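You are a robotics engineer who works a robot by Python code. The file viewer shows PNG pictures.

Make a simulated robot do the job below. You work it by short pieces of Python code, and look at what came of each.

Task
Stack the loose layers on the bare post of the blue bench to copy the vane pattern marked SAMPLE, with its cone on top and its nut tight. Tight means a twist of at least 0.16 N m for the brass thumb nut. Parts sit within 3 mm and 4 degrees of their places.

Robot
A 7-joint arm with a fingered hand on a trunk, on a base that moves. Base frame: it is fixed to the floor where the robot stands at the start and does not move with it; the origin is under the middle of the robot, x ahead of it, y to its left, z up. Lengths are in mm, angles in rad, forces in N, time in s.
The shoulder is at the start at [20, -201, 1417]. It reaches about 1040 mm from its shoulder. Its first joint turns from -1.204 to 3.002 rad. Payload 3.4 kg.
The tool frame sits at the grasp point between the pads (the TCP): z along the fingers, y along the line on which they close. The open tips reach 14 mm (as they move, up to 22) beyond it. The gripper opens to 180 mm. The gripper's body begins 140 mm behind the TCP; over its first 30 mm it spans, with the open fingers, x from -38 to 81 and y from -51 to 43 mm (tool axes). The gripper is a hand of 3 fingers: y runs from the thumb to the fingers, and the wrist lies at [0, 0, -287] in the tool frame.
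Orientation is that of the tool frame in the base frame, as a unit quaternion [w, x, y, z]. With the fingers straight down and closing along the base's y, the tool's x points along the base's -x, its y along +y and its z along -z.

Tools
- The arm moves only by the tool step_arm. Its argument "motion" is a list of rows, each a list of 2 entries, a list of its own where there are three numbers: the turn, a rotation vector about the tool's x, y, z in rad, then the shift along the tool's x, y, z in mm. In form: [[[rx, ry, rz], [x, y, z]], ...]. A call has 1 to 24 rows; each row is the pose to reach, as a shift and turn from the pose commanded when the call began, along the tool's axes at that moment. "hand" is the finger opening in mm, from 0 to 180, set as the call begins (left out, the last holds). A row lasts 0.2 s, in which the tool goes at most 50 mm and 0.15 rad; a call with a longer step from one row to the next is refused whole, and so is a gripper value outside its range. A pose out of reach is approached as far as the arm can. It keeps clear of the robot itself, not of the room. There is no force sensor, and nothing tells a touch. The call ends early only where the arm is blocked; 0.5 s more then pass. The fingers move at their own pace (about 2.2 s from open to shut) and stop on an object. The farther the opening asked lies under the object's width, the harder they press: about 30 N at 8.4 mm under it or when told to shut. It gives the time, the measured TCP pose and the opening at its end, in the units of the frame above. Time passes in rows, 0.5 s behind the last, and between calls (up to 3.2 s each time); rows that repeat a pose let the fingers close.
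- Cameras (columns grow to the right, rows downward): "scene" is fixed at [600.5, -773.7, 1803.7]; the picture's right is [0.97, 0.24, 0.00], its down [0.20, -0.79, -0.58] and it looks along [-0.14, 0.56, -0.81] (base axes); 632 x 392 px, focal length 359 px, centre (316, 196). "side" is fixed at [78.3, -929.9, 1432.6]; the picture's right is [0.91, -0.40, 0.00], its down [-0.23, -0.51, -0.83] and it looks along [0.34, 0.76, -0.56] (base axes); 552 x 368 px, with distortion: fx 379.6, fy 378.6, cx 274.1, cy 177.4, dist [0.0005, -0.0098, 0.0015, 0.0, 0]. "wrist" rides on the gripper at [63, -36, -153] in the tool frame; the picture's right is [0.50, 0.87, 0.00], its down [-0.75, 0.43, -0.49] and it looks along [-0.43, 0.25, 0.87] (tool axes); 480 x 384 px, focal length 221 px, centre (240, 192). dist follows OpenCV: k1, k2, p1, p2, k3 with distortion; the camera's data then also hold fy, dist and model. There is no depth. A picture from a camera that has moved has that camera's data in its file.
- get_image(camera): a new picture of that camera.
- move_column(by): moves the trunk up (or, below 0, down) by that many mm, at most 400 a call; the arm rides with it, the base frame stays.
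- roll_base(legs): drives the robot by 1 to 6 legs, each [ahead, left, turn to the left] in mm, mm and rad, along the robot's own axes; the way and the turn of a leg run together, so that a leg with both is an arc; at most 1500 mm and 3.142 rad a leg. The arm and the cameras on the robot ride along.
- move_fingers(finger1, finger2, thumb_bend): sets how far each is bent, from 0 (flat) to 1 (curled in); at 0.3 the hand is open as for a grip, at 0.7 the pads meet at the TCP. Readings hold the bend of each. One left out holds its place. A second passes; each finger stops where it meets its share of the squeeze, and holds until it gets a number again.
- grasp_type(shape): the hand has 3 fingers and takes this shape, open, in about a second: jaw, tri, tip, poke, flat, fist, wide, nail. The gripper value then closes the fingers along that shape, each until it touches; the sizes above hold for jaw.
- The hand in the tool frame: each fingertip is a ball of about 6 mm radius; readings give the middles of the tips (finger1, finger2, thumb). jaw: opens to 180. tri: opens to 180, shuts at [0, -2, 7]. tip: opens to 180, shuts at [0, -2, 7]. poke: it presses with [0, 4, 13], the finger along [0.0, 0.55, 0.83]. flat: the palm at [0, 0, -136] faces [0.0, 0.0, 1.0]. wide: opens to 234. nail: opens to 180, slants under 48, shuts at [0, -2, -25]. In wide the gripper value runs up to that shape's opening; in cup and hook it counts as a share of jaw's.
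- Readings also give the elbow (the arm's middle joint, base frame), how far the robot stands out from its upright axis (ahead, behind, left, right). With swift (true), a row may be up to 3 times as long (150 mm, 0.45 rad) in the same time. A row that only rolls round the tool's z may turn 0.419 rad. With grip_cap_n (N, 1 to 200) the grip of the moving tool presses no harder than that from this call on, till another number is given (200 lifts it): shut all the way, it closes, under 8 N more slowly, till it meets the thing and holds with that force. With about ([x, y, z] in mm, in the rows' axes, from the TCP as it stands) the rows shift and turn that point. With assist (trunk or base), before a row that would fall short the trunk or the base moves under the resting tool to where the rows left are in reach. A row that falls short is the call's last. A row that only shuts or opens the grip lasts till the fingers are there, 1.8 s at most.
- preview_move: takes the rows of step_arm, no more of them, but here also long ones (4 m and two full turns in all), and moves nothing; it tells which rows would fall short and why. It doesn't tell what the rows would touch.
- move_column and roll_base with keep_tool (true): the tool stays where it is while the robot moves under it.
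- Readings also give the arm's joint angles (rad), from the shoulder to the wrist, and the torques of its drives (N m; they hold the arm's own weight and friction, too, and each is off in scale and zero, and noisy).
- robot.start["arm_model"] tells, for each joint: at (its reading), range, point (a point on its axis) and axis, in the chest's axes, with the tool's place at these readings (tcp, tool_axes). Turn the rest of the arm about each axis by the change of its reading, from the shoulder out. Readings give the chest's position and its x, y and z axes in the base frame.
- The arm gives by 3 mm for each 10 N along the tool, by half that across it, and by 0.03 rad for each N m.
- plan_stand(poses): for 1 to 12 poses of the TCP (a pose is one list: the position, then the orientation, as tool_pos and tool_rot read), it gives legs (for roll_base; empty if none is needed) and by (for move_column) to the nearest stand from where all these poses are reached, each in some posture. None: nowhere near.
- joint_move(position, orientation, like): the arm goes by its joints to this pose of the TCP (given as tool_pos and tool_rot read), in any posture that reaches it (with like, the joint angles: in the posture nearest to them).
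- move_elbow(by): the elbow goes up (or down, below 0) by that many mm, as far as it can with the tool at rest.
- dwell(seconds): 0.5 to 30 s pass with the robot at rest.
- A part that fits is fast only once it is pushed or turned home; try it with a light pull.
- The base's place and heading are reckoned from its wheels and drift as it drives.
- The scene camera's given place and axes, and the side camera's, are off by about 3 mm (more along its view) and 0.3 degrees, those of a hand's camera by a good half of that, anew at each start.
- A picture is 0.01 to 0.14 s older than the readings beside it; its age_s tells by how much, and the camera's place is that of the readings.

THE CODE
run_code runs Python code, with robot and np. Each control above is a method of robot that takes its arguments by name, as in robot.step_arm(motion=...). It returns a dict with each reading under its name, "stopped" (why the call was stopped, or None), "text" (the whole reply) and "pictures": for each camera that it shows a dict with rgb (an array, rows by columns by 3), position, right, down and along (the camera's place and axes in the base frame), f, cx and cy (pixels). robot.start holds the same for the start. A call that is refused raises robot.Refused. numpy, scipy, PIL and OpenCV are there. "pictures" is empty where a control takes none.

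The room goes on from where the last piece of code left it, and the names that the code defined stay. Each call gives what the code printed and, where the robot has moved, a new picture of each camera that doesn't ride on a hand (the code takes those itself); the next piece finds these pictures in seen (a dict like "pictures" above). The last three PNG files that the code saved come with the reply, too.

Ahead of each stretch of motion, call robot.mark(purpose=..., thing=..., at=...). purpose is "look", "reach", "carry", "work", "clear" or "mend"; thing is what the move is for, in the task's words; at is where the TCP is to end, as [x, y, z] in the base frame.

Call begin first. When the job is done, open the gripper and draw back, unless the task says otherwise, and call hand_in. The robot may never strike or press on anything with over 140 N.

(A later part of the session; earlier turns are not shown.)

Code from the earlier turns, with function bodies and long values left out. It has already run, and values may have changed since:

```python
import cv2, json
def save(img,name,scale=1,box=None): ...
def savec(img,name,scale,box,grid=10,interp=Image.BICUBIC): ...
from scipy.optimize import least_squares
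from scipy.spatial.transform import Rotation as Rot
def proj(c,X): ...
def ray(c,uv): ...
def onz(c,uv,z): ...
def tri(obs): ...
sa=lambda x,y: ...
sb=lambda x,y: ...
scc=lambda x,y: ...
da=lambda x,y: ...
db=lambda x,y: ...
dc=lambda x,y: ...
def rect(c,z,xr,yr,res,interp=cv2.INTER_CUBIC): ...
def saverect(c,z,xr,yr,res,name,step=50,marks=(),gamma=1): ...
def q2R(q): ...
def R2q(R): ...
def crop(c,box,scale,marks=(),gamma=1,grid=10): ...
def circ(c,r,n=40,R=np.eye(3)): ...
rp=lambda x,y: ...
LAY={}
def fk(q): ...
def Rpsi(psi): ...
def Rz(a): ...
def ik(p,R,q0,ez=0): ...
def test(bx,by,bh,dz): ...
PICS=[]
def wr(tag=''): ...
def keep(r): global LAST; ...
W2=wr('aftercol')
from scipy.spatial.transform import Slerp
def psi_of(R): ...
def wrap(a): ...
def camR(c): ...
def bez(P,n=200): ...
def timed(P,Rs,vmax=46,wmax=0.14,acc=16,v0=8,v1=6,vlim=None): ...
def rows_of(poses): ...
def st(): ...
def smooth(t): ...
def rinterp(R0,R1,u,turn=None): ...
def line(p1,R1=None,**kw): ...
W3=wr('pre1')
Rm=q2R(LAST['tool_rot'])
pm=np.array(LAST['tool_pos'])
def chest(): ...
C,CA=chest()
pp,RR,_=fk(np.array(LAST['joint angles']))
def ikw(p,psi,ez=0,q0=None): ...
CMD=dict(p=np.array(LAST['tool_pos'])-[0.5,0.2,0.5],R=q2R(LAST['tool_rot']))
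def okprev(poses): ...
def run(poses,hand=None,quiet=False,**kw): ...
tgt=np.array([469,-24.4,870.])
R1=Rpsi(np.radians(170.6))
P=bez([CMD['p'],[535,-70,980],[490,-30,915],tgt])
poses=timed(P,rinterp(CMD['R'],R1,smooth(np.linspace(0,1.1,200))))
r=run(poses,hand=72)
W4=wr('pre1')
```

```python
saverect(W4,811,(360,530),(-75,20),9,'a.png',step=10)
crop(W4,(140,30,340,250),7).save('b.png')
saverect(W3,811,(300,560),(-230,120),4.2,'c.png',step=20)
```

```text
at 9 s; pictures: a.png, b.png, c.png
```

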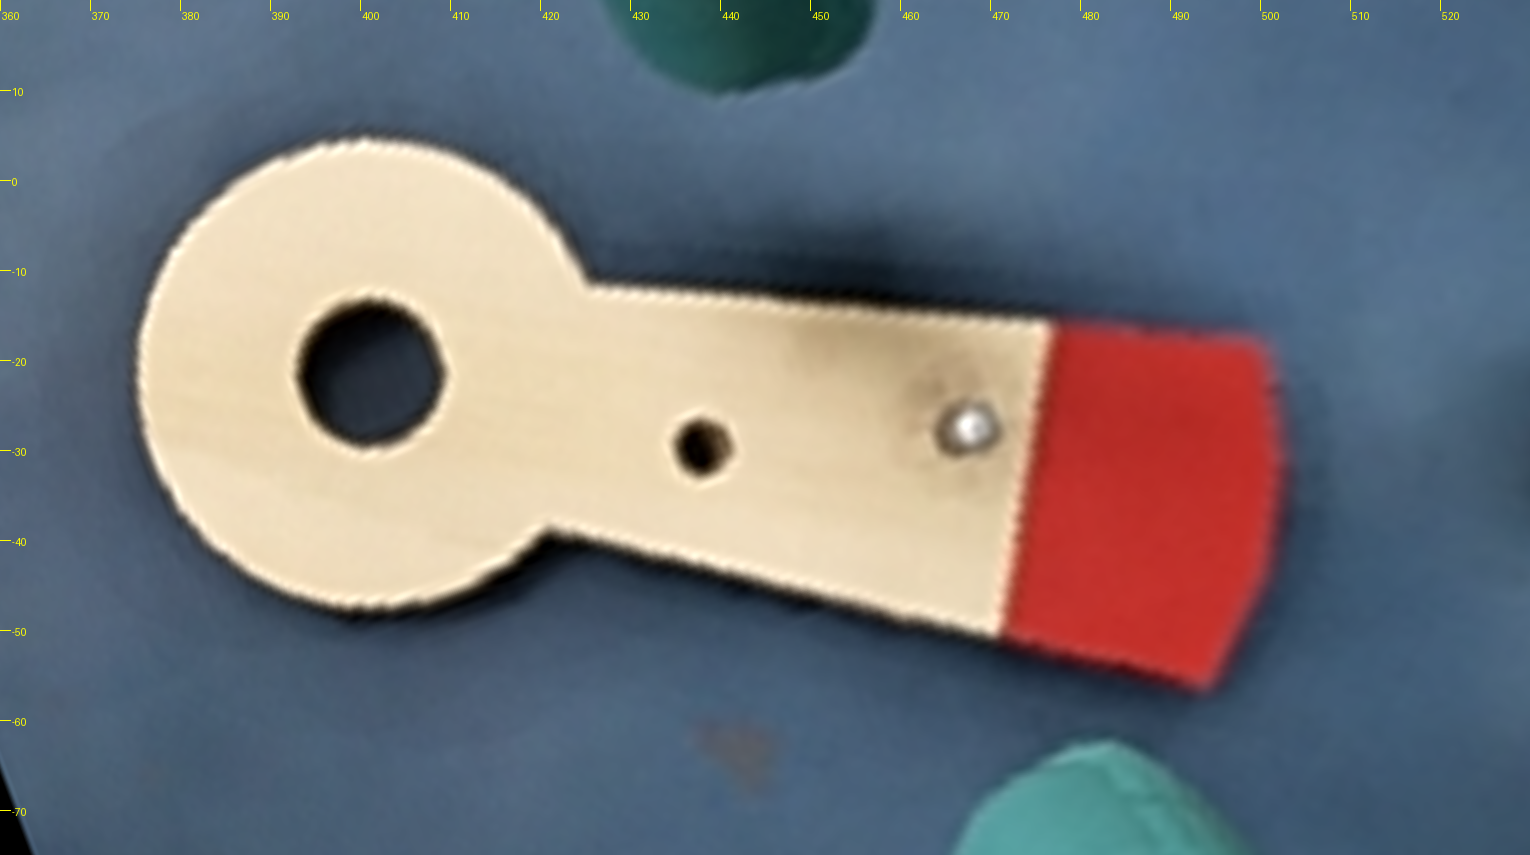

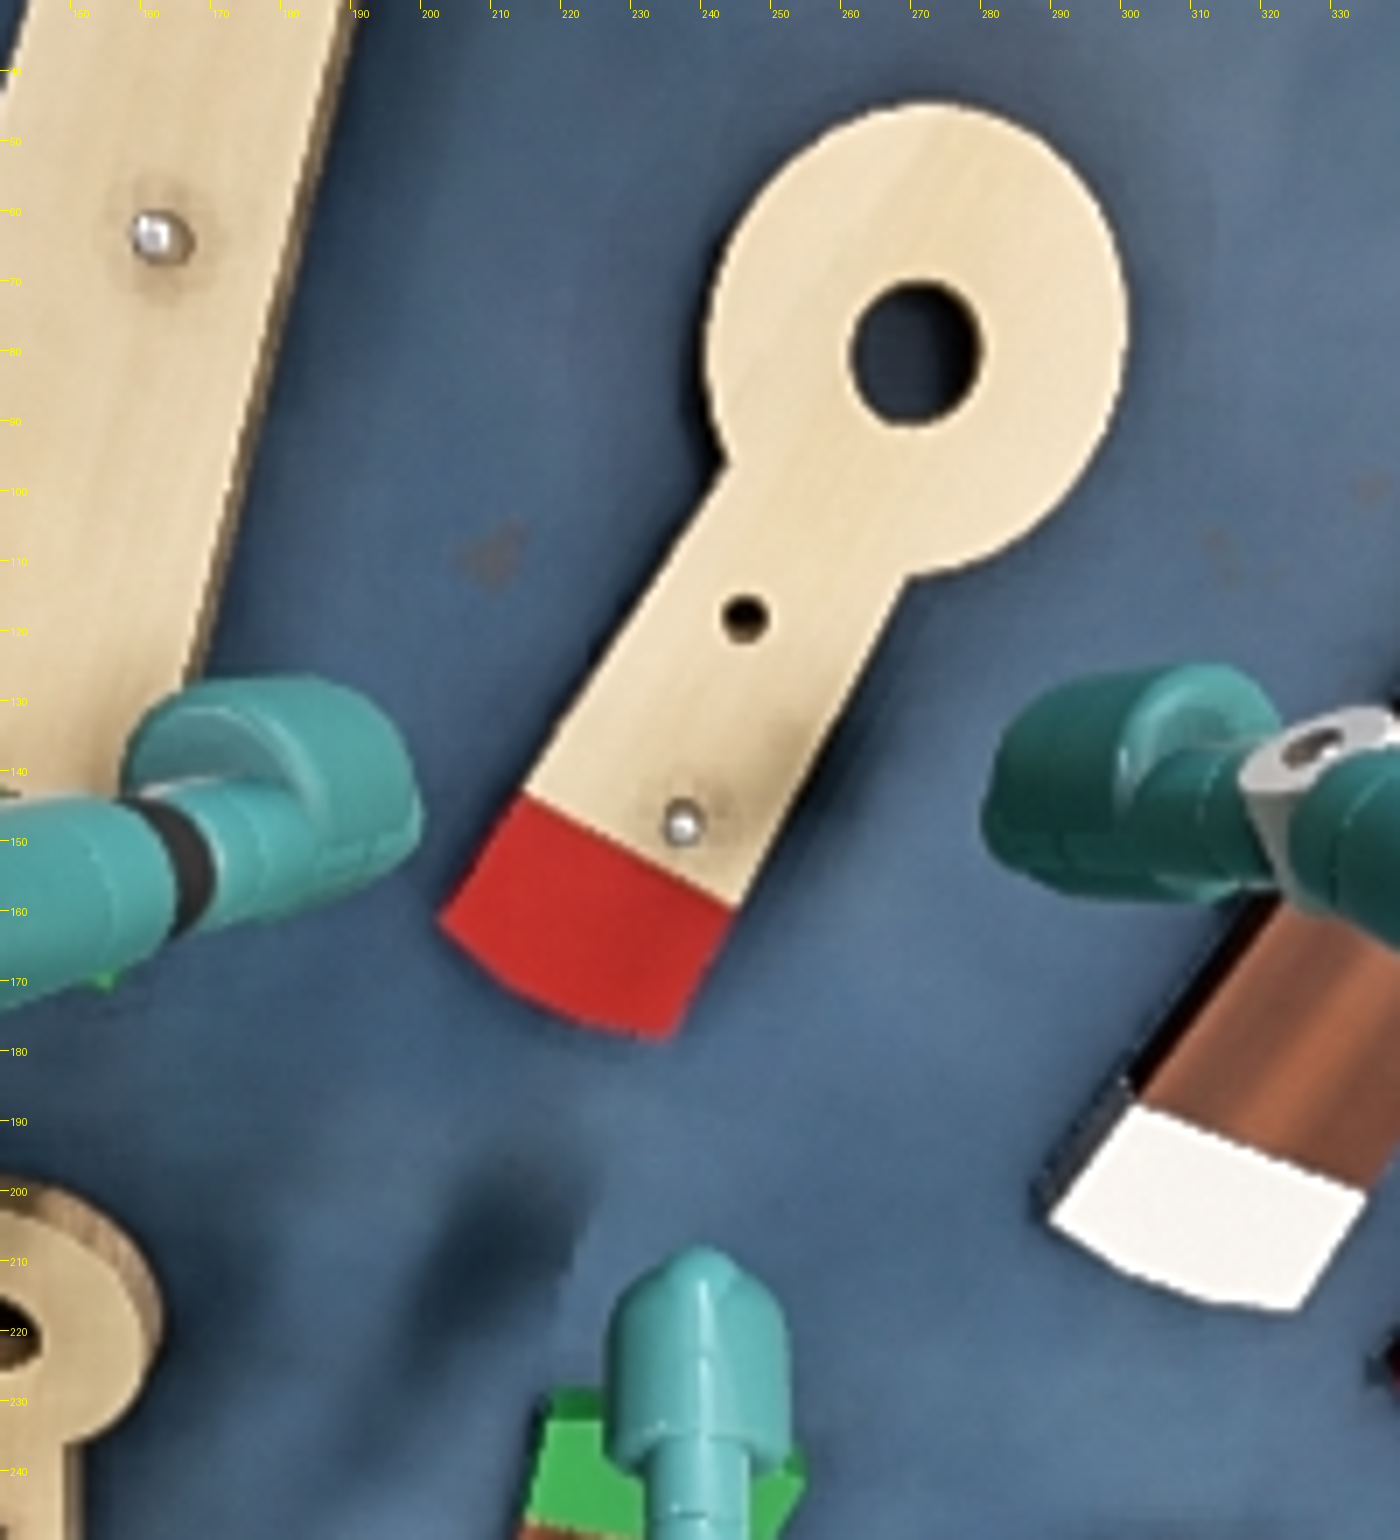

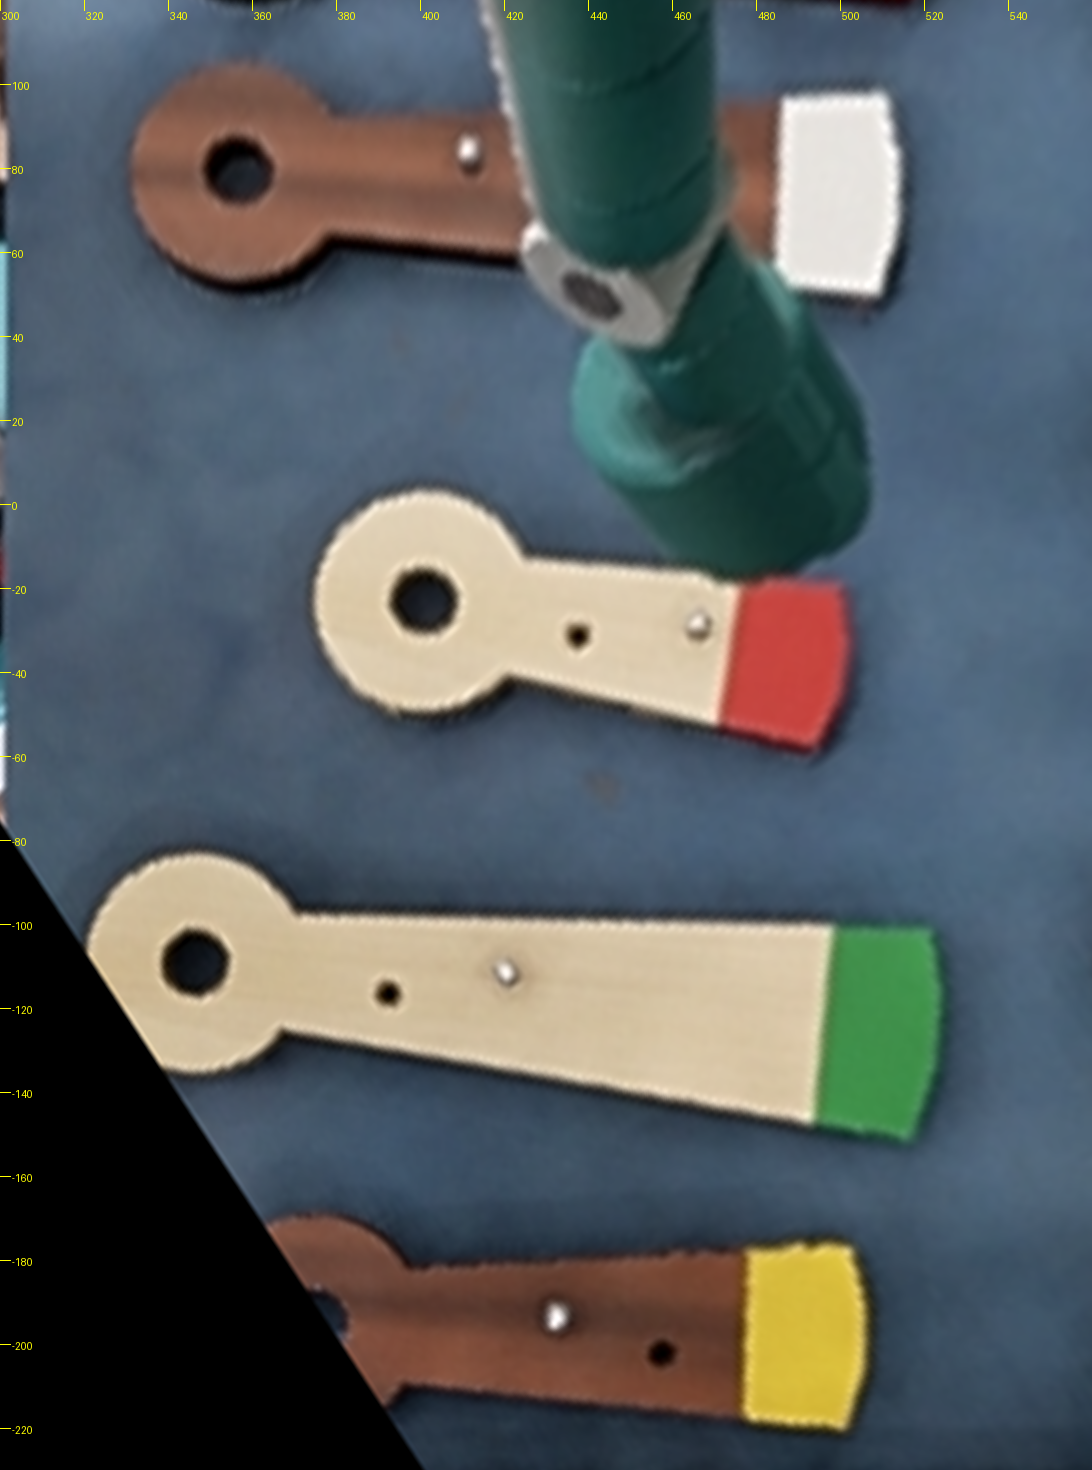

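```python
from scipy.ndimage import map_coordinates, gaussian_filter1d
SH=dict(R=26.,rb=8.1,w0=12.3,k=0.075,rs=3.2,band=28.)
DEL=np.radians(7.7)
for k,l in LAY.items(): l['ah']=-DEL/2; l['ap']=DEL/2; l['w0']=SH['w0'];l['k']=SH['k']; l['band']=28. if k<16 else 11.
def model(l,parts='obscht'):
    """points, outward normals and tags in the layer's frame"""
    P=[];N=[];G=[]
    def add(p,n,g): P.append(p);N.append(n);G.append(g)
    if 'o' in parts:
        for a in np.radians(np.arange(42,319,6)): u=np.array([np.cos(a),np.sin(a)]);add(SH['R']*u,u,'o')
    if 'b' in parts:
        for a in np.radians(np.arange(0,360,12)): u=np.array([np.cos(a),np.sin(a)]);add(SH['rb']*u,-u,'b')
    if 's' in parts:
        for x in np.arange(27,l['L']-6,2.5):
            if abs(x-(l['L']-l['band']))<2: continue
            for s in(1,-1):
                n=np.array([-l['k'],s]);add(np.array([x,s*(l['w0']+l['k']*x)]),n/np.linalg.norm(n),'s' if s>0 else 'S')
    if 'c' in parts:
        x=l['L']-l['band'];hw=l['w0']+l['k']*x-3
        for y in np.linspace(-hw,hw,10): add(np.array([x,y]),np.array([1.,0]),'c')
    if 'h' in parts:
        c=l['rh']*np.array([np.cos(l['ah']),np.sin(l['ah'])])
        for a in np.radians(np.arange(0,360,22.5)): u=np.array([np.cos(a),np.sin(a)]);add(c+SH['rs']*u,-u,'h')
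    return np.array(P),np.array(N),np.array(G)
def toW(pose,P,z=None):
    x,y,th,z0,a,b=pose
    R=Rz(th)@Rot.from_rotvec([a,b,0]).as_matrix()
    return np.c_[P,np.zeros(len(P))]@R.T+[x,y,z0]
def fingermask(c):
    a=c['rgb'].astype(float);r,g,b=a[...,0],a[...,1],a[...,2]
    m=(g>r*1.25+4)&(b>r*1.15+3)&(g>b*0.93)&(b>g*0.72)
    m=cv2.morphologyEx(m.astype(np.uint8),cv2.MORPH_OPEN,np.ones((3,3),np.uint8))
    return cv2.dilate(m,np.ones((5,5),np.uint8))>0
def edges(c,X,Xn,rad,thr=7):
    if 'lin' not in c: c['lin']=c['rgb'].astype(float);c['fm']=fingermask(c) if c['f']<300 else np.zeros(c['rgb'].shape[:2],bool)
    u=proj(c,X);un=proj(c,Xn[0])-u;ut=proj(c,Xn[1])-u
    n=np.stack([ut[:,1],-ut[:,0]],1);n/=np.linalg.norm(n,axis=1)[:,None];n*=np.sign((n*un).sum(1))[:,None];t=np.stack([-n[:,1],n[:,0]],1)
    s=np.arange(-rad-1.5,rad+1.51,0.25)
    prof=0
    for o in(-0.6,0,0.6):
        q=u[:,None]+s[None,:,None]*n[:,None]+o*t[:,None]-0.5
        prof=prof+np.stack([map_coordinates(c['lin'][...,j],[q[...,1],q[...,0]],order=1,mode='nearest') for j in range(3)],-1)/3
    g=np.linalg.norm(gaussian_filter1d(prof,2.0,axis=1,order=1),axis=2)*4
    H,Wd=c['rgb'].shape[:2];ok=(u[:,0]>3)&(u[:,0]<Wd-3)&(u[:,1]>3)&(u[:,1]<H-3)
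    ui=np.clip(u.astype(int),0,[Wd-1,H-1]);ok&=~c['fm'][ui[:,1],ui[:,0]]
    off=np.zeros(len(u));mag=np.zeros(len(u))
    for i in range(len(u)):
        gi=g[i];pk=[j for j in range(6,len(s)-6) if gi[j]>=gi[j-1] and gi[j]>gi[j+1] and gi[j]>thr]
        if not pk: ok[i]=False;continue
        m=max(gi[j] for j in pk);j=[j for j in pk if gi[j]>0.5*m][0]
        off[i]=s[j]+0.25*0.5*(gi[j-1]-gi[j+1])/(gi[j-1]-2*gi[j]+gi[j+1]);mag[i]=gi[j]
    return u+off[:,None]*n,n,ok,mag
def fit(cs,l,pose,free=('x','y','th'),shape=(),parts='obsch',rads=(6,3,2,1.5),sel=None,verbose=True):
    if isinstance(cs,dict): cs=[cs]
    names=['x','y','th','z','a','b'];pose=np.array(pose,float);l=dict(l);idx=[names.index(f) for f in free];bias=0
    for rad in rads:
        P,N,G=model(l,parts);obs=[]
        for c in cs:
            X=toW(pose,P);e,n,ok,mag=edges(c,X,(toW(pose,P+N*0.5),toW(pose,P+np.c_[-N[:,1],N[:,0]]*0.5)),rad)
            if rad>3: ok&=G!='h'
            if sel is not None: ok&=sel(P,G,X,c)
            obs.append((c,e,n,ok))
        sh=[s for s in shape if rad<=3]
        def f(v):
            p=pose.copy();p[idx]=v[:len(idx)];l2=dict(l)
            for j,s in enumerate(sh): l2[s]=v[len(idx)+j]
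            P2=P.copy()
            if sh:
                m=(G=='s')|(G=='S');P2[m,1]=np.sign(P[m,1])*(l2['w0']+l2['k']*P[m,0])
                P2[G=='c',0]=l2['L']-l2['band']
                P2[G=='h']+=l2['rh']*np.array([np.cos(l2['ah']),np.sin(l2['ah'])])-l['rh']*np.array([np.cos(l['ah']),np.sin(l['ah'])])
            X=toW(p,P2)
            return np.concatenate([(((proj(c,X)-e)*n).sum(1)+v[-1]*(G!='c'))[ok] for c,e,n,ok in obs]+[[v[-1]*2]])
        r=least_squares(f,np.r_[pose[idx],[l[s] for s in sh],bias],loss='cauchy',f_scale=max(0.25,rad/6),x_scale='jac')
        pose[idx]=r.x[:len(idx)];bias=r.x[-1]
        for j,s in enumerate(sh): l[s]=r.x[len(idx)+j]
    res=r.fun[:-1];GG=np.concatenate([G[ok] for c,e,n,ok in obs])
    if verbose: print('fit xy',pose[:2],'th %.2f z %.2f tilt'%(np.degrees(pose[2]),pose[3]),np.degrees(pose[4:]),'n',len(res),'inl %.2f'%np.mean(abs(res)<0.5),'bias %.2f'%bias,{s:round(float(np.degrees(l[s]) if s=='ah' else l[s]),3) for s in shape},{str(g):round(float(np.median(res[GG==g])),2) for g in set(GG)})
    return pose,l
def outline(l,pose):
    a=np.radians(np.linspace(33,327,50));L=l['L'];hw=lambda x:l['w0']+l['k']*x
    o=np.r_[np.c_[26*np.cos(a),26*np.sin(a)],[[L-4,-hw(L-4)],[L,-8],[L,8],[L-4,hw(L-4)]],[[26*np.cos(a[0]),26*np.sin(a[0])]]]
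    a=np.linspace(0,2*np.pi,30);u=np.c_[np.cos(a),np.sin(a)]
    out=[o,SH['rb']*u,SH['rs']*u+l['rh']*np.array([np.cos(l['ah']),np.sin(l['ah'])]),np.array([[L-l['band'],-hw(L-l['band'])],[L-l['band'],hw(L-l['band'])]])]
    if l['rp']: out.append(2.8*u+l['rp']*np.array([np.cos(l['ap']),np.sin(l['ap'])]))
    return [toW(pose,x) for x in out]
SHP=('w0','k','L','rh','ah')
for cs,fr in(([W4],('x','y','th')),([W3],('x','y','th')),([W3,W4],('x','y','th','z')),([W4],('x','y','th','z'))):
    p,l=fit(cs,LAY[1],[401,-21.5,np.radians(-8.7),811,0,0],fr,SHP)
for k in(7,14,12,6):
    for c in (W2,W3,W4):
        try: print(k,c['tag'],end=' ');p,l=fit(c,LAY[k],[*(LAY[k]['h']+[-1.5,0]),LAY[k]['th'],810.5,0,0],shape=SHP)
        except Exception as e: print(e)
```

```text
fit xy [401.21 -21.55] th -9.20 z 811.00 tilt [0. 0.] n 155 inl 0.96 bias -0.04 {'w0': 12.147, 'k': 0.076, 'L': 101.672, 'rh': 37.951, 'ah': -3.78} {'h': -0.3, 'c': 0.01, 'b': 0.01, 's': 0.01, 'o': 0.07, 'S': -0.02}
fit xy [401.01 -23.23] th -9.13 z 811.00 tilt [0. 0.] n 142 inl 0.96 bias 0.10 {'w0': 12.229, 'k': 0.073, 'L': 101.594, 'rh': 37.033, 'ah': -3.723} {'h': -0.3, 'c': -0.01, 'b': -0.04, 's': 0.01, 'o': 0.08, 'S': 0.0}
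fit xy [400.55 -20.88] th -8.97 z 804.10 tilt [0. 0.] n 301 inl 0.81 bias 0.24 {'w0': 12.265, 'k': 0.075, 'L': 104.624, 'rh': 39.53, 'ah': -3.035} {'h': 0.04, 'c': 0.07, 'b': 0.29, 's': 0.02, 'o': -0.19, 'S': -0.04}
fit xy [401.19 -21.45] th -9.20 z 810.28 tilt [0. 0.] n 155 inl 1.00 bias 0.00 {'w0': 12.145, 'k': 0.076, 'L': 101.945, 'rh': 38.036, 'ah': -3.243} {'h': -0.15, 'c': 0.0, 'b': 0.07, 's': 0.01, 'o': 0.01, 'S': -0.02}
7 aftercol fit xy [ 343.43 -107.79] th -5.52 z 810.50 tilt [0. 0.] n 81 inl 0.77 bias -1.79 {'w0': 19.418, 'k': 0.091, 'L': 182.123, 'rh': -9.339, 'ah': -3.85} {'o': -2.27, 'c': 0.03, 'S': -0.38, 's': -0.18}
7 pre1 fit xy [ 346.39 -109.25] th -5.59 z 810.50 tilt [0. 0.] n 201 inl 1.00 bias 0.11 {'w0': 12.052, 'k': 0.076, 'L': 178.294, 'rh': 46.638, 'ah': -3.106} {'h': -0.29, 'c': -0.01, 'b': -0.03, 's': -0.02, 'o': 0.11, 'S': 0.0}
7 pre1 fit xy [-362.87  -38.73] th -5.57 z 810.50 tilt [0. 0.] n 110 inl 0.99 bias 0.03 {'w0': -42.12, 'k': 0.076, 'L': 891.335, 'rh': 759.6, 'ah': -0.227} {'c': 0.01, 'S': 0.01, 'h': -0.02, 's': -0.0}
14 aftercol fit xy [ 375.09 -194.67] th -1.41 z 810.50 tilt [0. 0.] n 179 inl 0.98 bias -0.05 {'w0': 11.803, 'k': 0.081, 'L': 131.556, 'rh': 83.504, 'ah': -3.719} {'h': -0.17, 'c': 0.0, 'b': -0.03, 's': -0.0, 'o': 0.09, 'S': 0.0}
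14 pre1 fit xy [ 374.65 -195.45] th -1.33 z 810.50 tilt [0. 0.] n 121 inl 0.97 bias 0.03 {'w0': 11.636, 'k': 0.081, 'L': 131.004, 'rh': 83.233, 'ah': -3.502} {'h': -0.18, 'c': 0.01, 'b': 0.18, 's': -0.01, 'o': 0.23, 'S': 0.01}
14 pre1 fit xy [ 461.81 -196.81] th -0.84 z 810.50 tilt [0. 0.] n 59 inl 0.80 bias 0.01 {'w0': 18.962, 'k': 0.065, 'L': 44.757, 'rh': 5.75, 'ah': -127.746} {'h': -0.02, 'c': -0.01, 'b': -0.97, 's': -0.01, 'o': 0.3, 'S': 0.0}
12 aftercol fit xy [353.54  80.47] th -5.54 z 810.50 tilt [0. 0.] n 109 inl 0.77 bias -0.89 {'w0': 13.241, 'k': 0.024, 'L': 160.556, 'rh': 83.419, 'ah': -1.876} {'h': -1.79, 'c': 0.0, 's': 0.01, 'o': -0.04, 'S': 0.01}
12 pre1 fit xy [356.83  79.48] th -2.13 z 810.50 tilt [0. 0.] n 134 inl 0.99 bias -0.11 {'w0': 11.938, 'k': 0.082, 'L': 156.561, 'rh': 80.89, 'ah': -3.85} {'c': -0.01, 'b': -0.13, 's': 0.05, 'o': 0.06, 'S': -0.03}
12 pre1 fit xy [356.84  81.37] th -2.02 z 810.50 tilt [0. 0.] n 159 inl 0.99 bias -0.32 {'w0': 12.097, 'k': 0.08, 'L': 157.5, 'rh': -2065.043, 'ah': -3.85} {'c': -0.0, 'b': -0.07, 's': 0.03, 'o': 0.04, 'S': -0.01}
6 aftercol fit xy [ 594.39 -108.15] th 5.11 z 810.50 tilt [0. 0.] n 215 inl 0.98 bias 0.21 {'w0': 11.984, 'k': 0.077, 'L': 174.756, 'rh': 72.178, 'ah': -3.466} {'h': 0.08, 'c': -0.01, 'b': -0.18, 's': 0.01, 'o': 0.06, 'S': -0.0}
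6 pre1 fit xy [ 592.94 -109.18] th 4.92 z 810.50 tilt [0. 0.] n 210 inl 0.94 bias 0.22 {'w0': 11.895, 'k': 0.076, 'L': 173.201, 'rh': 71.638, 'ah': -3.18} {'h': -0.0, 'c': -0.02, 'b': -0.08, 's': 0.01, 'o': 0.05, 'S': -0.01}
6 pre1 fit xy [ 594.44 -107.8 ] th 4.85 z 810.50 tilt [0. 0.] n 195 inl 0.95 bias 0.07 {'w0': 11.94, 'k': 0.075, 'L': 175.113, 'rh': 71.805, 'ah': -3.475} {'h': -0.04, 'c': -0.01, 'b': 0.11, 's': 0.0, 'o': -0.05, 'S': 0.02}
at 9 s; pictures: none, as the robot has not moved
```

```python
SH['rs']=3.05;DEL=np.radians(7.0)
for k,l in LAY.items(): l['ah']=-DEL/2; l['ap']=DEL/2; l['w0']=12.05;l['k']=0.077
p1,l=fit(W4,LAY[1],[401,-21.5,np.radians(-9.2),810.3,0,0],shape=SHP);LAY[1]=l
MP=np.array([63.05,-36.4,-153.4]);tl=np.radians(29.47)
MR=np.array([[0.5,-0.866025*np.cos(tl),-0.866025*np.sin(tl)],[0.866025,0.5*np.cos(tl),0.5*np.sin(tl)],[0,-np.sin(tl),np.cos(tl)]])
def tool_of(c):
    R=camR(c)@MR.T;u,_,vt=np.linalg.svd(R);R=u@vt
    return c['position']-R@MP,R
print(tool_of(W4)[0],LAST['tool_pos'],CMD['p'])
def grasp_pose(l,pose,d):
    al=np.arctan(l['k']);w=2*(l['w0']+l['k']*d);r=(w+12.1)/1.5
    psi=pose[2]+al+np.pi;R=Rpsi(psi);hub_t=np.array([d,r/2-6-l['w0'],0])
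    p=np.r_[pose[:2],0]-R@hub_t
    return p,psi,2*(r-6),hub_t
g,psi,wt,hub_t=grasp_pose(LAY[1],p1,67);print(g,np.degrees(psi),wt,hub_t)
off=tool_of(W4)[0]-CMD['p'];print(off)
gc=g-off;gc[2]=819-off[2]
P=bez([CMD['p'],[gc[0],gc[1],845],gc]);run(timed(P,rinterp(CMD['R'],Rpsi(psi),smooth(np.linspace(0,1.5,200))),vmax=20,acc=6,v1=3))
W5=wr('low1');print(tool_of(W5)[0]);p,_=fit(W5,LAY[1],p1,('x','y','th','z'));save(W5['rgb'],'a.png',3)
crop(seen['side'],(225,120,325,200),10).save('b.png')
```

```text
fit xy [401.18 -21.45] th -9.20 z 810.30 tilt [0. 0.] n 155 inl 1.00 bias -0.02 {'w0': 12.164, 'k': 0.076, 'L': 101.945, 'rh': 38.008, 'ah': -3.264} {'h': -0.03, 'c': 0.0, 'b': 0.04, 's': 0.01, 'o': -0.01, 'S': -0.02}
[469.15 -24.55 871.9 ] [468.0, -25.3, 870.1] [469.  -24.4 870. ]
[468.16 -24.51   0.  ] 175.15117564526577 50.17125323116003 [67.   -2.62  0.  ]
[ 0.15 -0.15  1.9 ]
t 10.4 pos [468.3 -23.6 821.3] err [0.29 0.76 4.2 ] psi 175.3 roterr(deg) [0.26 0.68 0.15] w 71.4
   tips [[36.3, 19.6, 6.4], [-37.1, 21.5, 7.2], [-0.6, -41.9, 6.9]] q [0.422, 1.225, -1.11, 2.365, 0.873, -1.377, -0.04] tq [4.86, 12.36, 4.41, 1.28, -0.6, -0.1, 0.03]
[467.5  -23.51 822.41]
fit xy [401.51 -11.06] th -9.46 z 778.68 tilt [0. 0.] n 28 inl 0.54 bias -0.91 {} {'o': 0.01, 'h': 0.28, 'b': -0.21, 's': -1.14}
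at 10 s; pictures: scene, side, a.png, b.png
```

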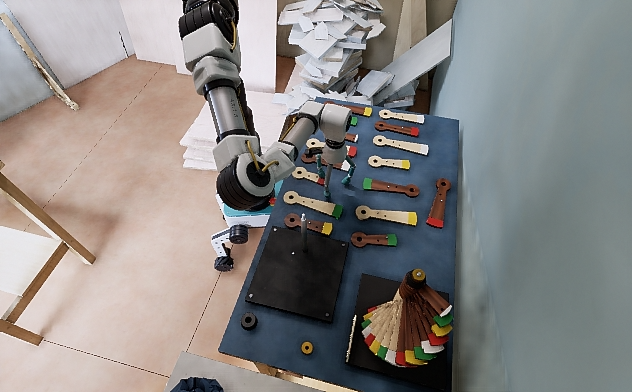

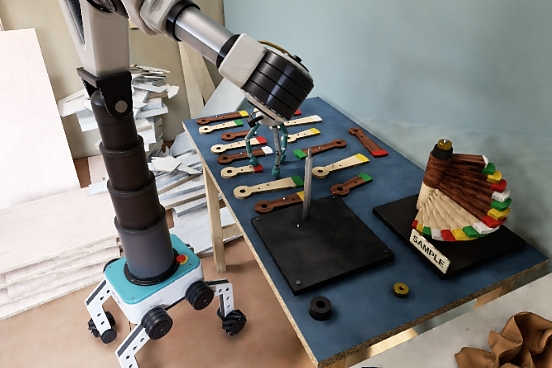

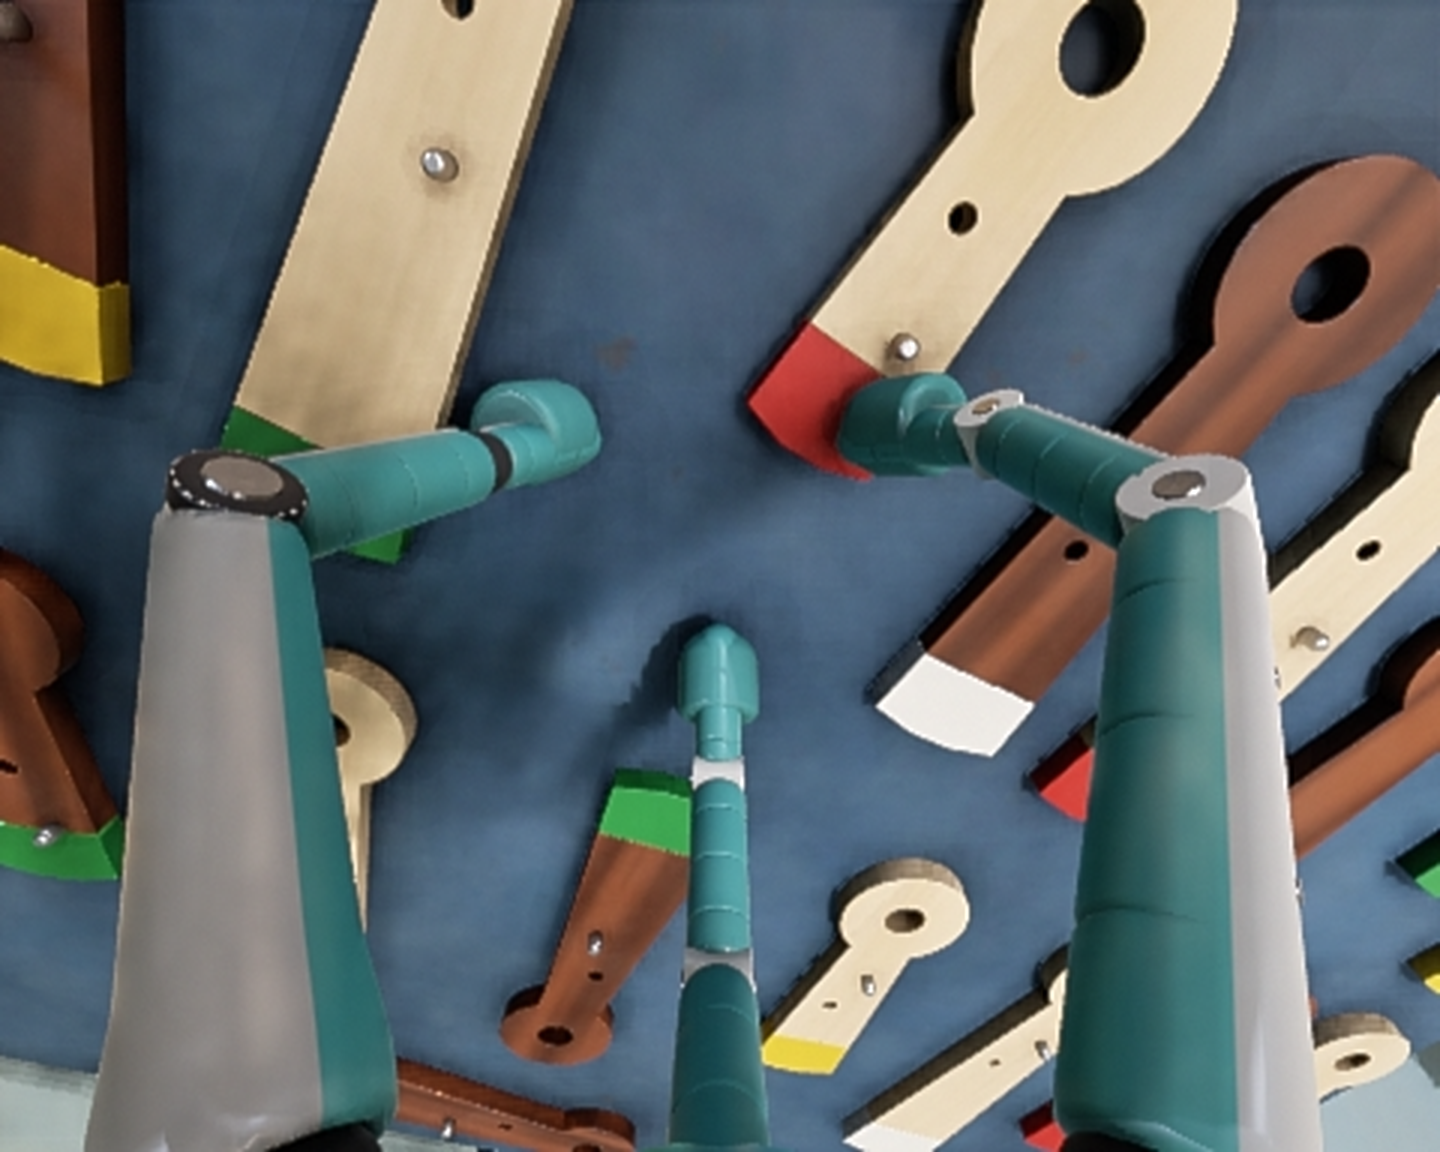

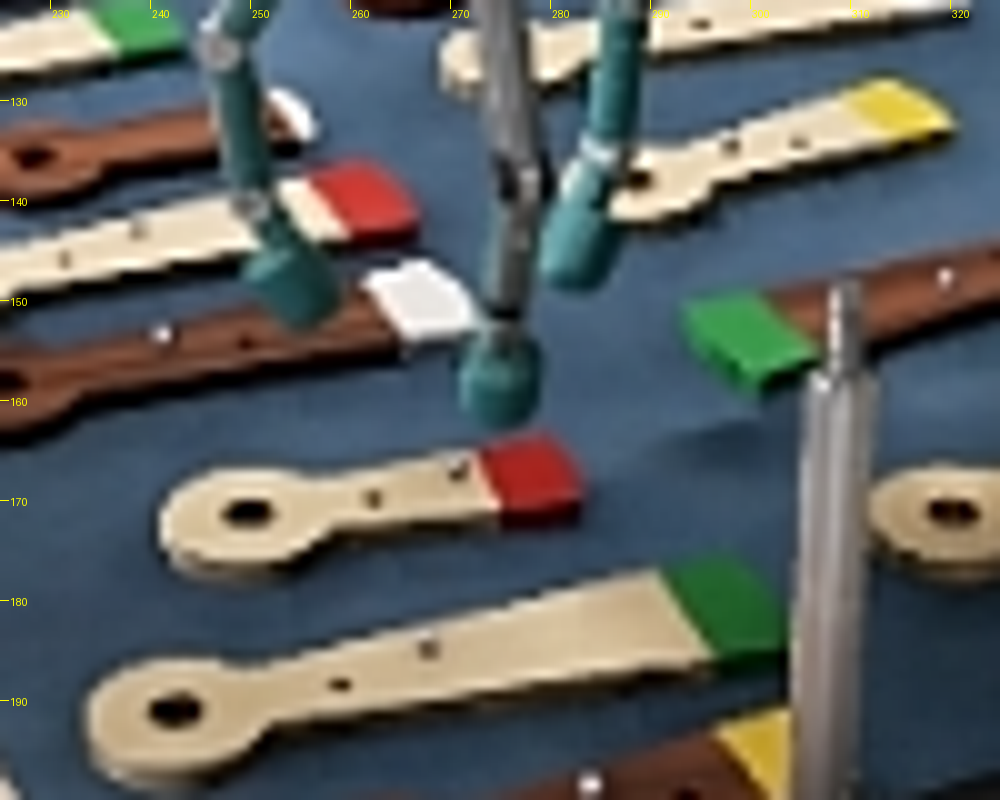

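```python
crop(seen['side'],(205,120,325,210),11).save('b.png')
crop(seen['scene'],(275,130,375,230),11).save('c.png')
saverect(W5,810.3,(320,530),(-90,60),7,'a.png',step=10,marks=outline(LAY[1],p1))
h=onz(W5,(367.5,16),810.3);s=onz(W5,(321,72.5),810.3);print(h,s,np.linalg.norm(s-h))
p,_=fit(W5,LAY[1],[h[0],h[1],np.arctan2(*(s-h)[1::-1])+0.057,810.3,0,0],('x','y','th','z'))
p,_=fit(W5,LAY[1],p,('x','y','th','z','a','b'))
print(LAST)
for q,Q in timed(P,[Rpsi(psi)]*200,vmax=20,acc=6,v1=3): print(q)
```

```text
[344.69   2.82 810.3 ] [381.27  -4.84 810.3 ] 37.36751623562804
fit xy [344.08   3.01] th -7.76 z 808.97 tilt [0. 0.] n 107 inl 1.00 bias -0.19 {} {'h': 0.01, 'c': 0.05, 'b': 0.21, 's': -0.08, 'o': -0.09, 'S': -0.0}
fit xy [344.04   3.09] th -7.85 z 808.59 tilt [ 1.03 -0.47] n 107 inl 0.99 bias -0.26 {} {'h': -0.07, 'c': -0.04, 'b': 0.05, 's': 0.01, 'o': -0.0, 'S': 0.02}
{'stopped': None, 't': 10.4, 'tool_pos': [468.3, -23.6, 821.3], 'tool_rot': [-0.006, 0.041, 0.999, 0.002], 'width': 71.4, 'shape': 'jaw', 'bend': [0.55, 0.54, 0.54], 'fingertips': [[36.3, 19.6, 6.4], [-37.1, 21.5, 7.2], [-0.6, -41.9, 6.9]], 'joint angles': [0.422, 1.225, -1.11, 2.365, 0.873, -1.377, -0.04], 'joint torques': [4.86, 12.36, 4.41, 1.28, -0.6, -0.1, 0.03], 'elbow': [334.8, -350.9, 1199.8], "joints allow a turn about the tool's z of": [3.665, -2.967], 'trunk travel left (down, up)': [-443.0, 100.0], 'robot x, y, heading': [64.1, 141.7, 0.328], 'stands out': [410.0, 276.0, 268.0, 634.0], 'chest position': [68.0, 133.8, 1339.3], 'chest axes': [[0.9463, 0.3233, -0.0058], [-0.3233, 0.9463, 0.0043], [0.0069, -0.0022, 1.0]]}
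[468.66 -24.39 860.54]
[468.3  -24.37 846.36]
[468.08 -24.36 831.88]
[468.02 -24.36 822.13]
[468.01 -24.36 817.1 ]
at 10 s; pictures: b.png, c.png, a.png
```

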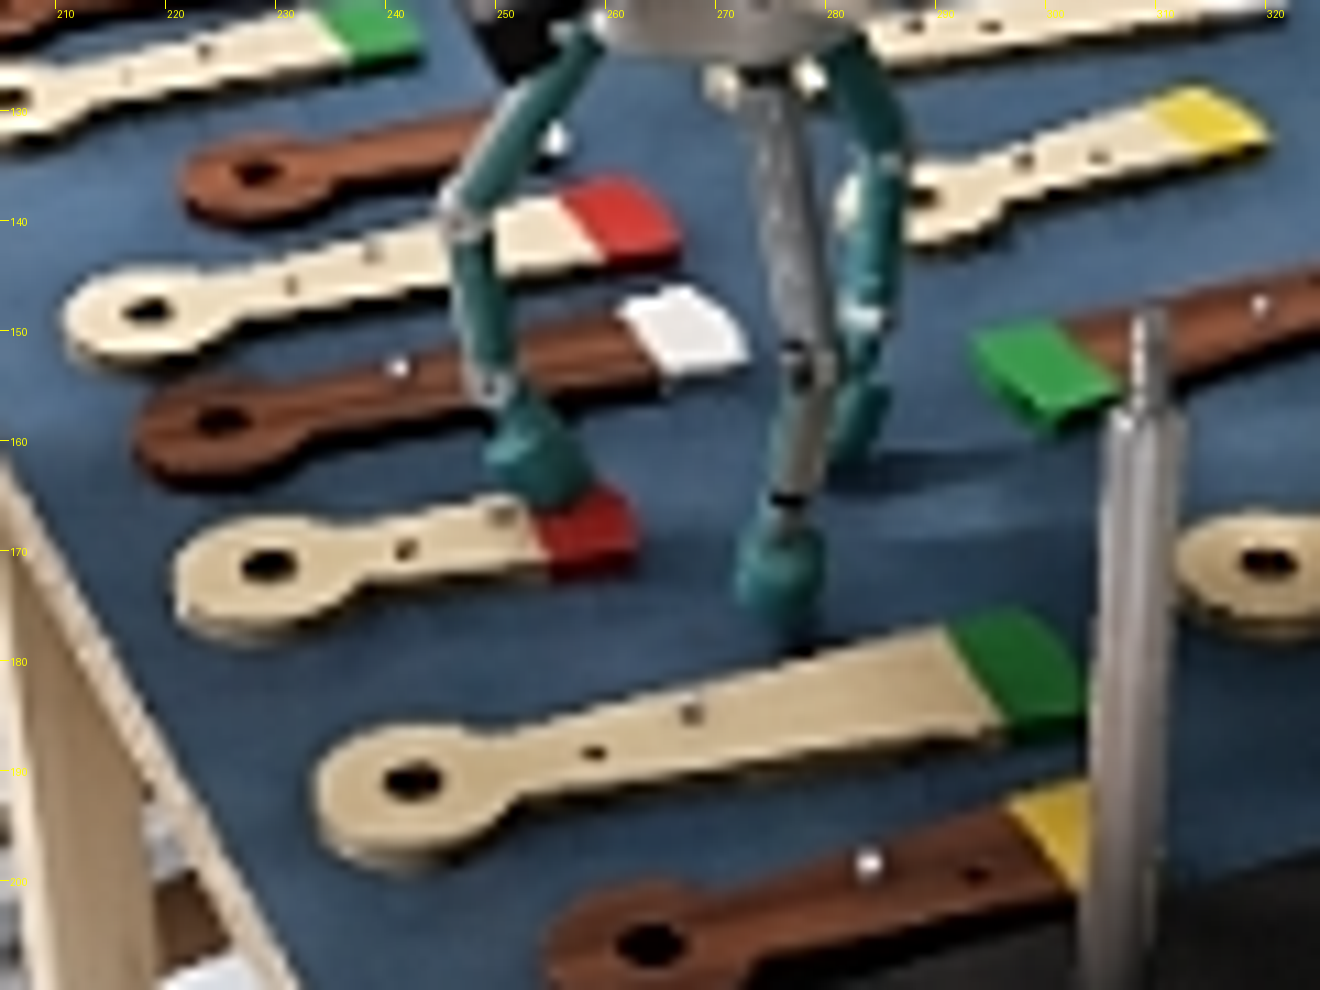

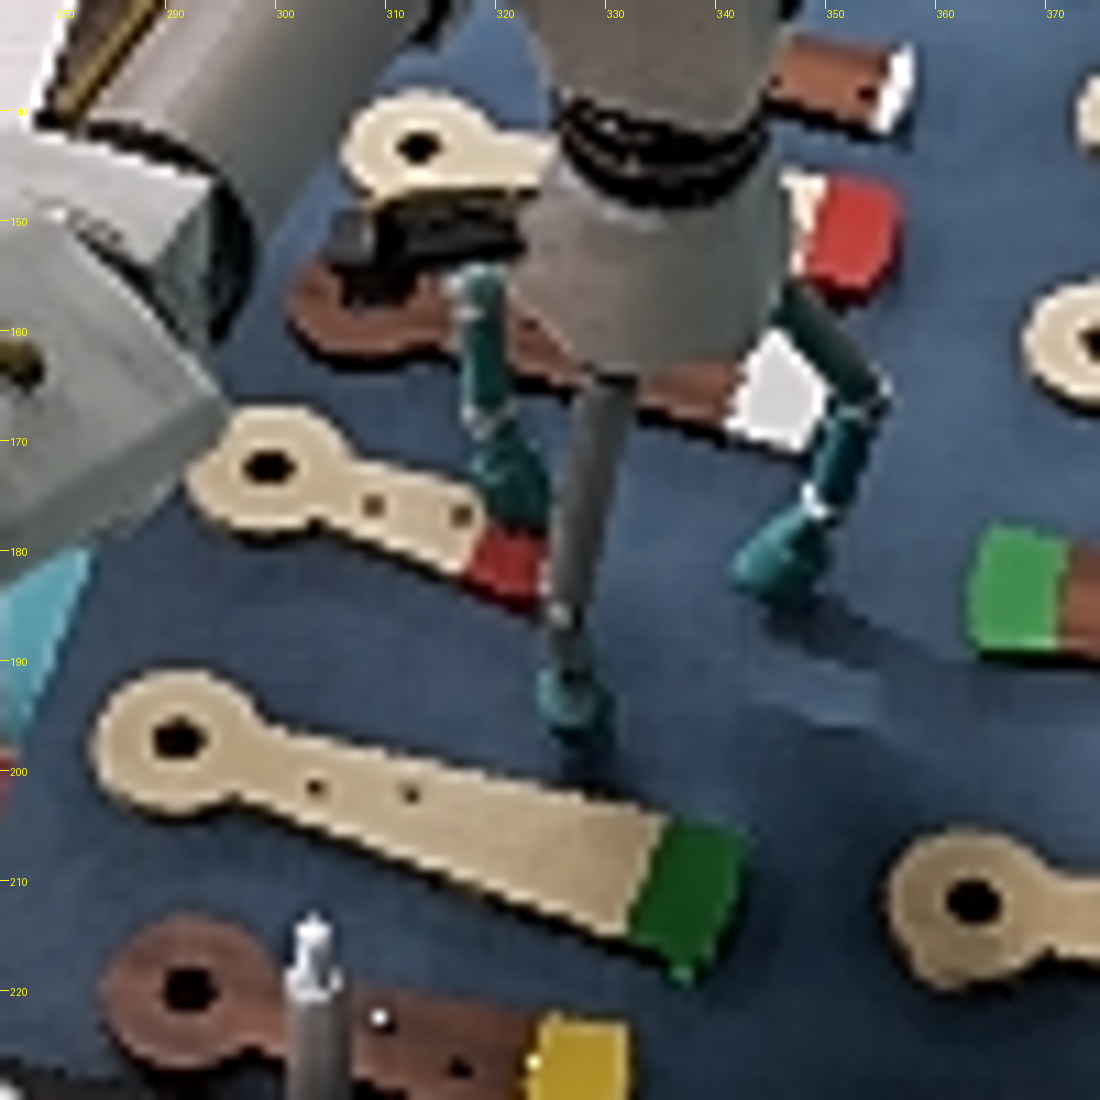

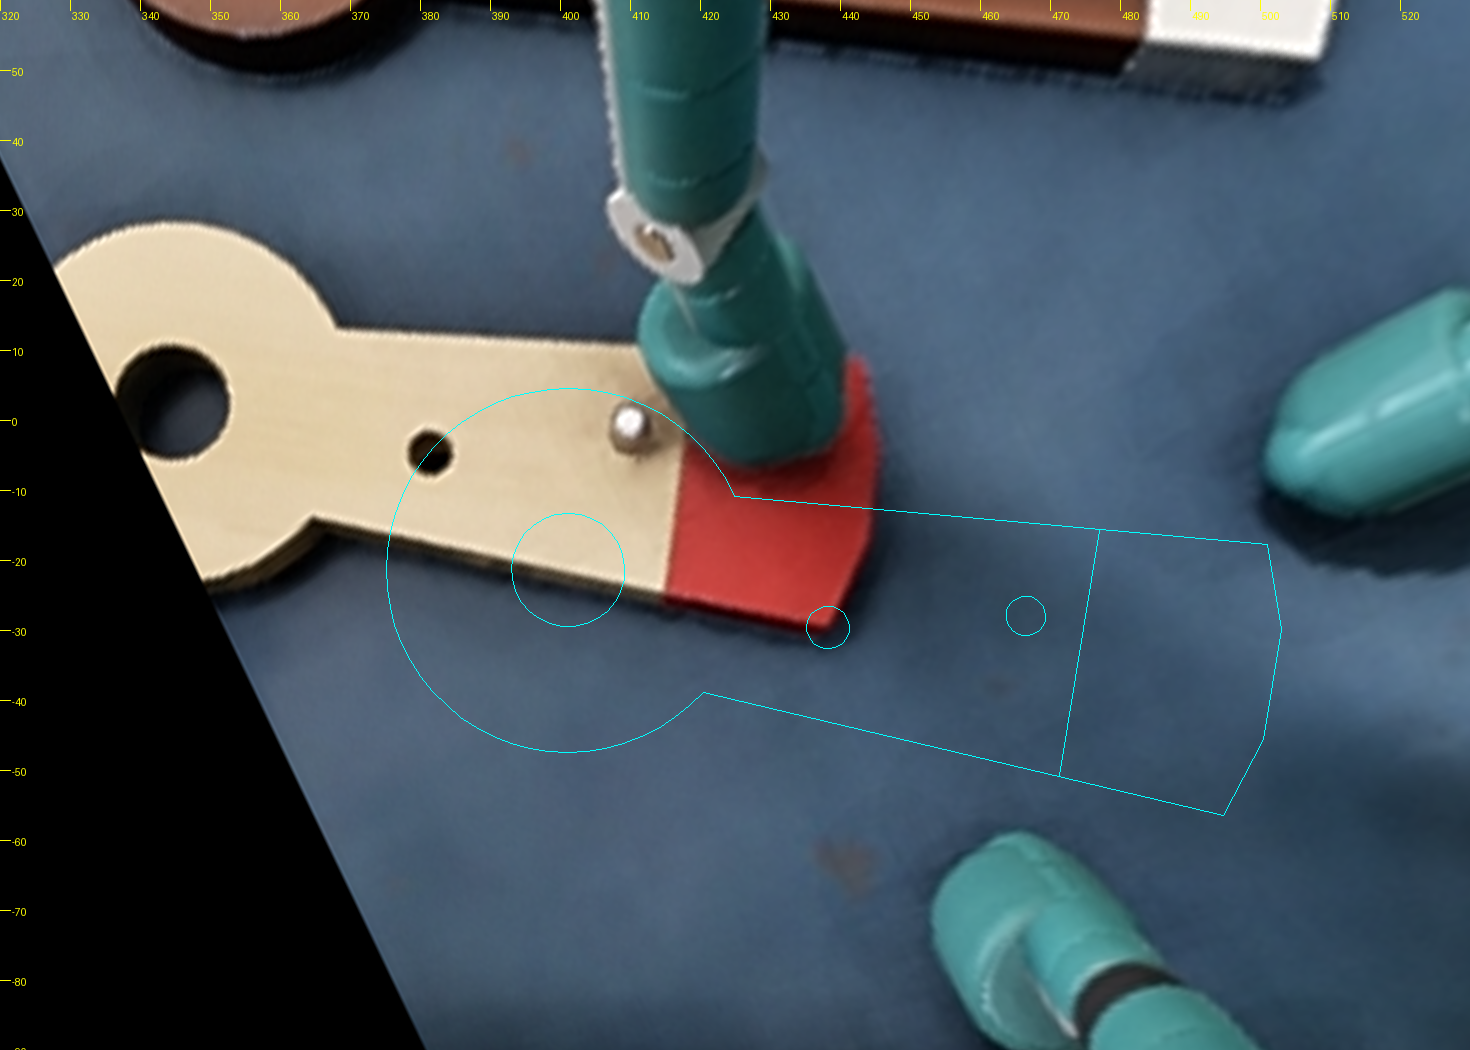

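```python
p1,_=fit(W5,LAY[1],p,('x','y','th','z'))
g,psi,wt,hub_t=grasp_pose(LAY[1],p1,67);print(g,np.degrees(psi),wt)
gc=g+[0.3,-0.2,0];gc[2]=827
robot.mark(purpose='mend',thing='first layer (short light vane with red tip)',at=[float(gc[0]),float(gc[1]),813.])
P=np.r_[np.linspace(CMD['p'],CMD['p']+[0,0,7],10)[:-1],bez([CMD['p']+[0,0,7],CMD['p']+[0,2,20],[450,gc[1],834],[425,gc[1],830],gc])]
run(timed(P,rinterp(CMD['R'],Rpsi(psi),smooth(np.linspace(-0.1,1.1,len(P)))),vmax=20,acc=6,v0=5,v1=4))
W6=wr('low1');print(tool_of(W6)[0]);p,_=fit(W6,LAY[1],p1,('x','y','th','z'));save(W6['rgb'],'a.png',3)
```

```text
fit xy [344.04   3.09] th -7.85 z 808.59 tilt [ 1.03 -0.47] n 107 inl 0.99 bias -0.26 {} {'h': -0.07, 'c': -0.04, 'b': 0.05, 's': 0.01, 'o': -0.0, 'S': 0.02}
[411.08   1.62   0.  ] 176.50523096739784 50.17125323116003
t 12.3 pos [412.    1.9 829.1] err [0.62 0.48 2.1 ] psi 176.22 roterr(deg) [-0.11  0.12 -0.29] w 71.5
   tips [[37.0, 21.4, 6.5], [-37.1, 21.5, 7.2], [-0.6, -41.9, 6.9]] q [0.363, 1.18, -1.168, 2.498, 0.728, -1.466, 0.094] tq [7.12, 12.68, 5.81, 5.91, -0.85, -0.08, 0.0]
[410.47   1.24 828.13]
fit xy [343.     2.48] th -7.81 z 808.73 tilt [ 1.03 -0.47] n 155 inl 0.99 bias -0.12 {} {'h': -0.08, 'c': 0.12, 'b': 0.09, 's': 0.0, 'o': -0.0, 'S': 0.02}
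at 12 s; pictures: scene, side, a.png
```

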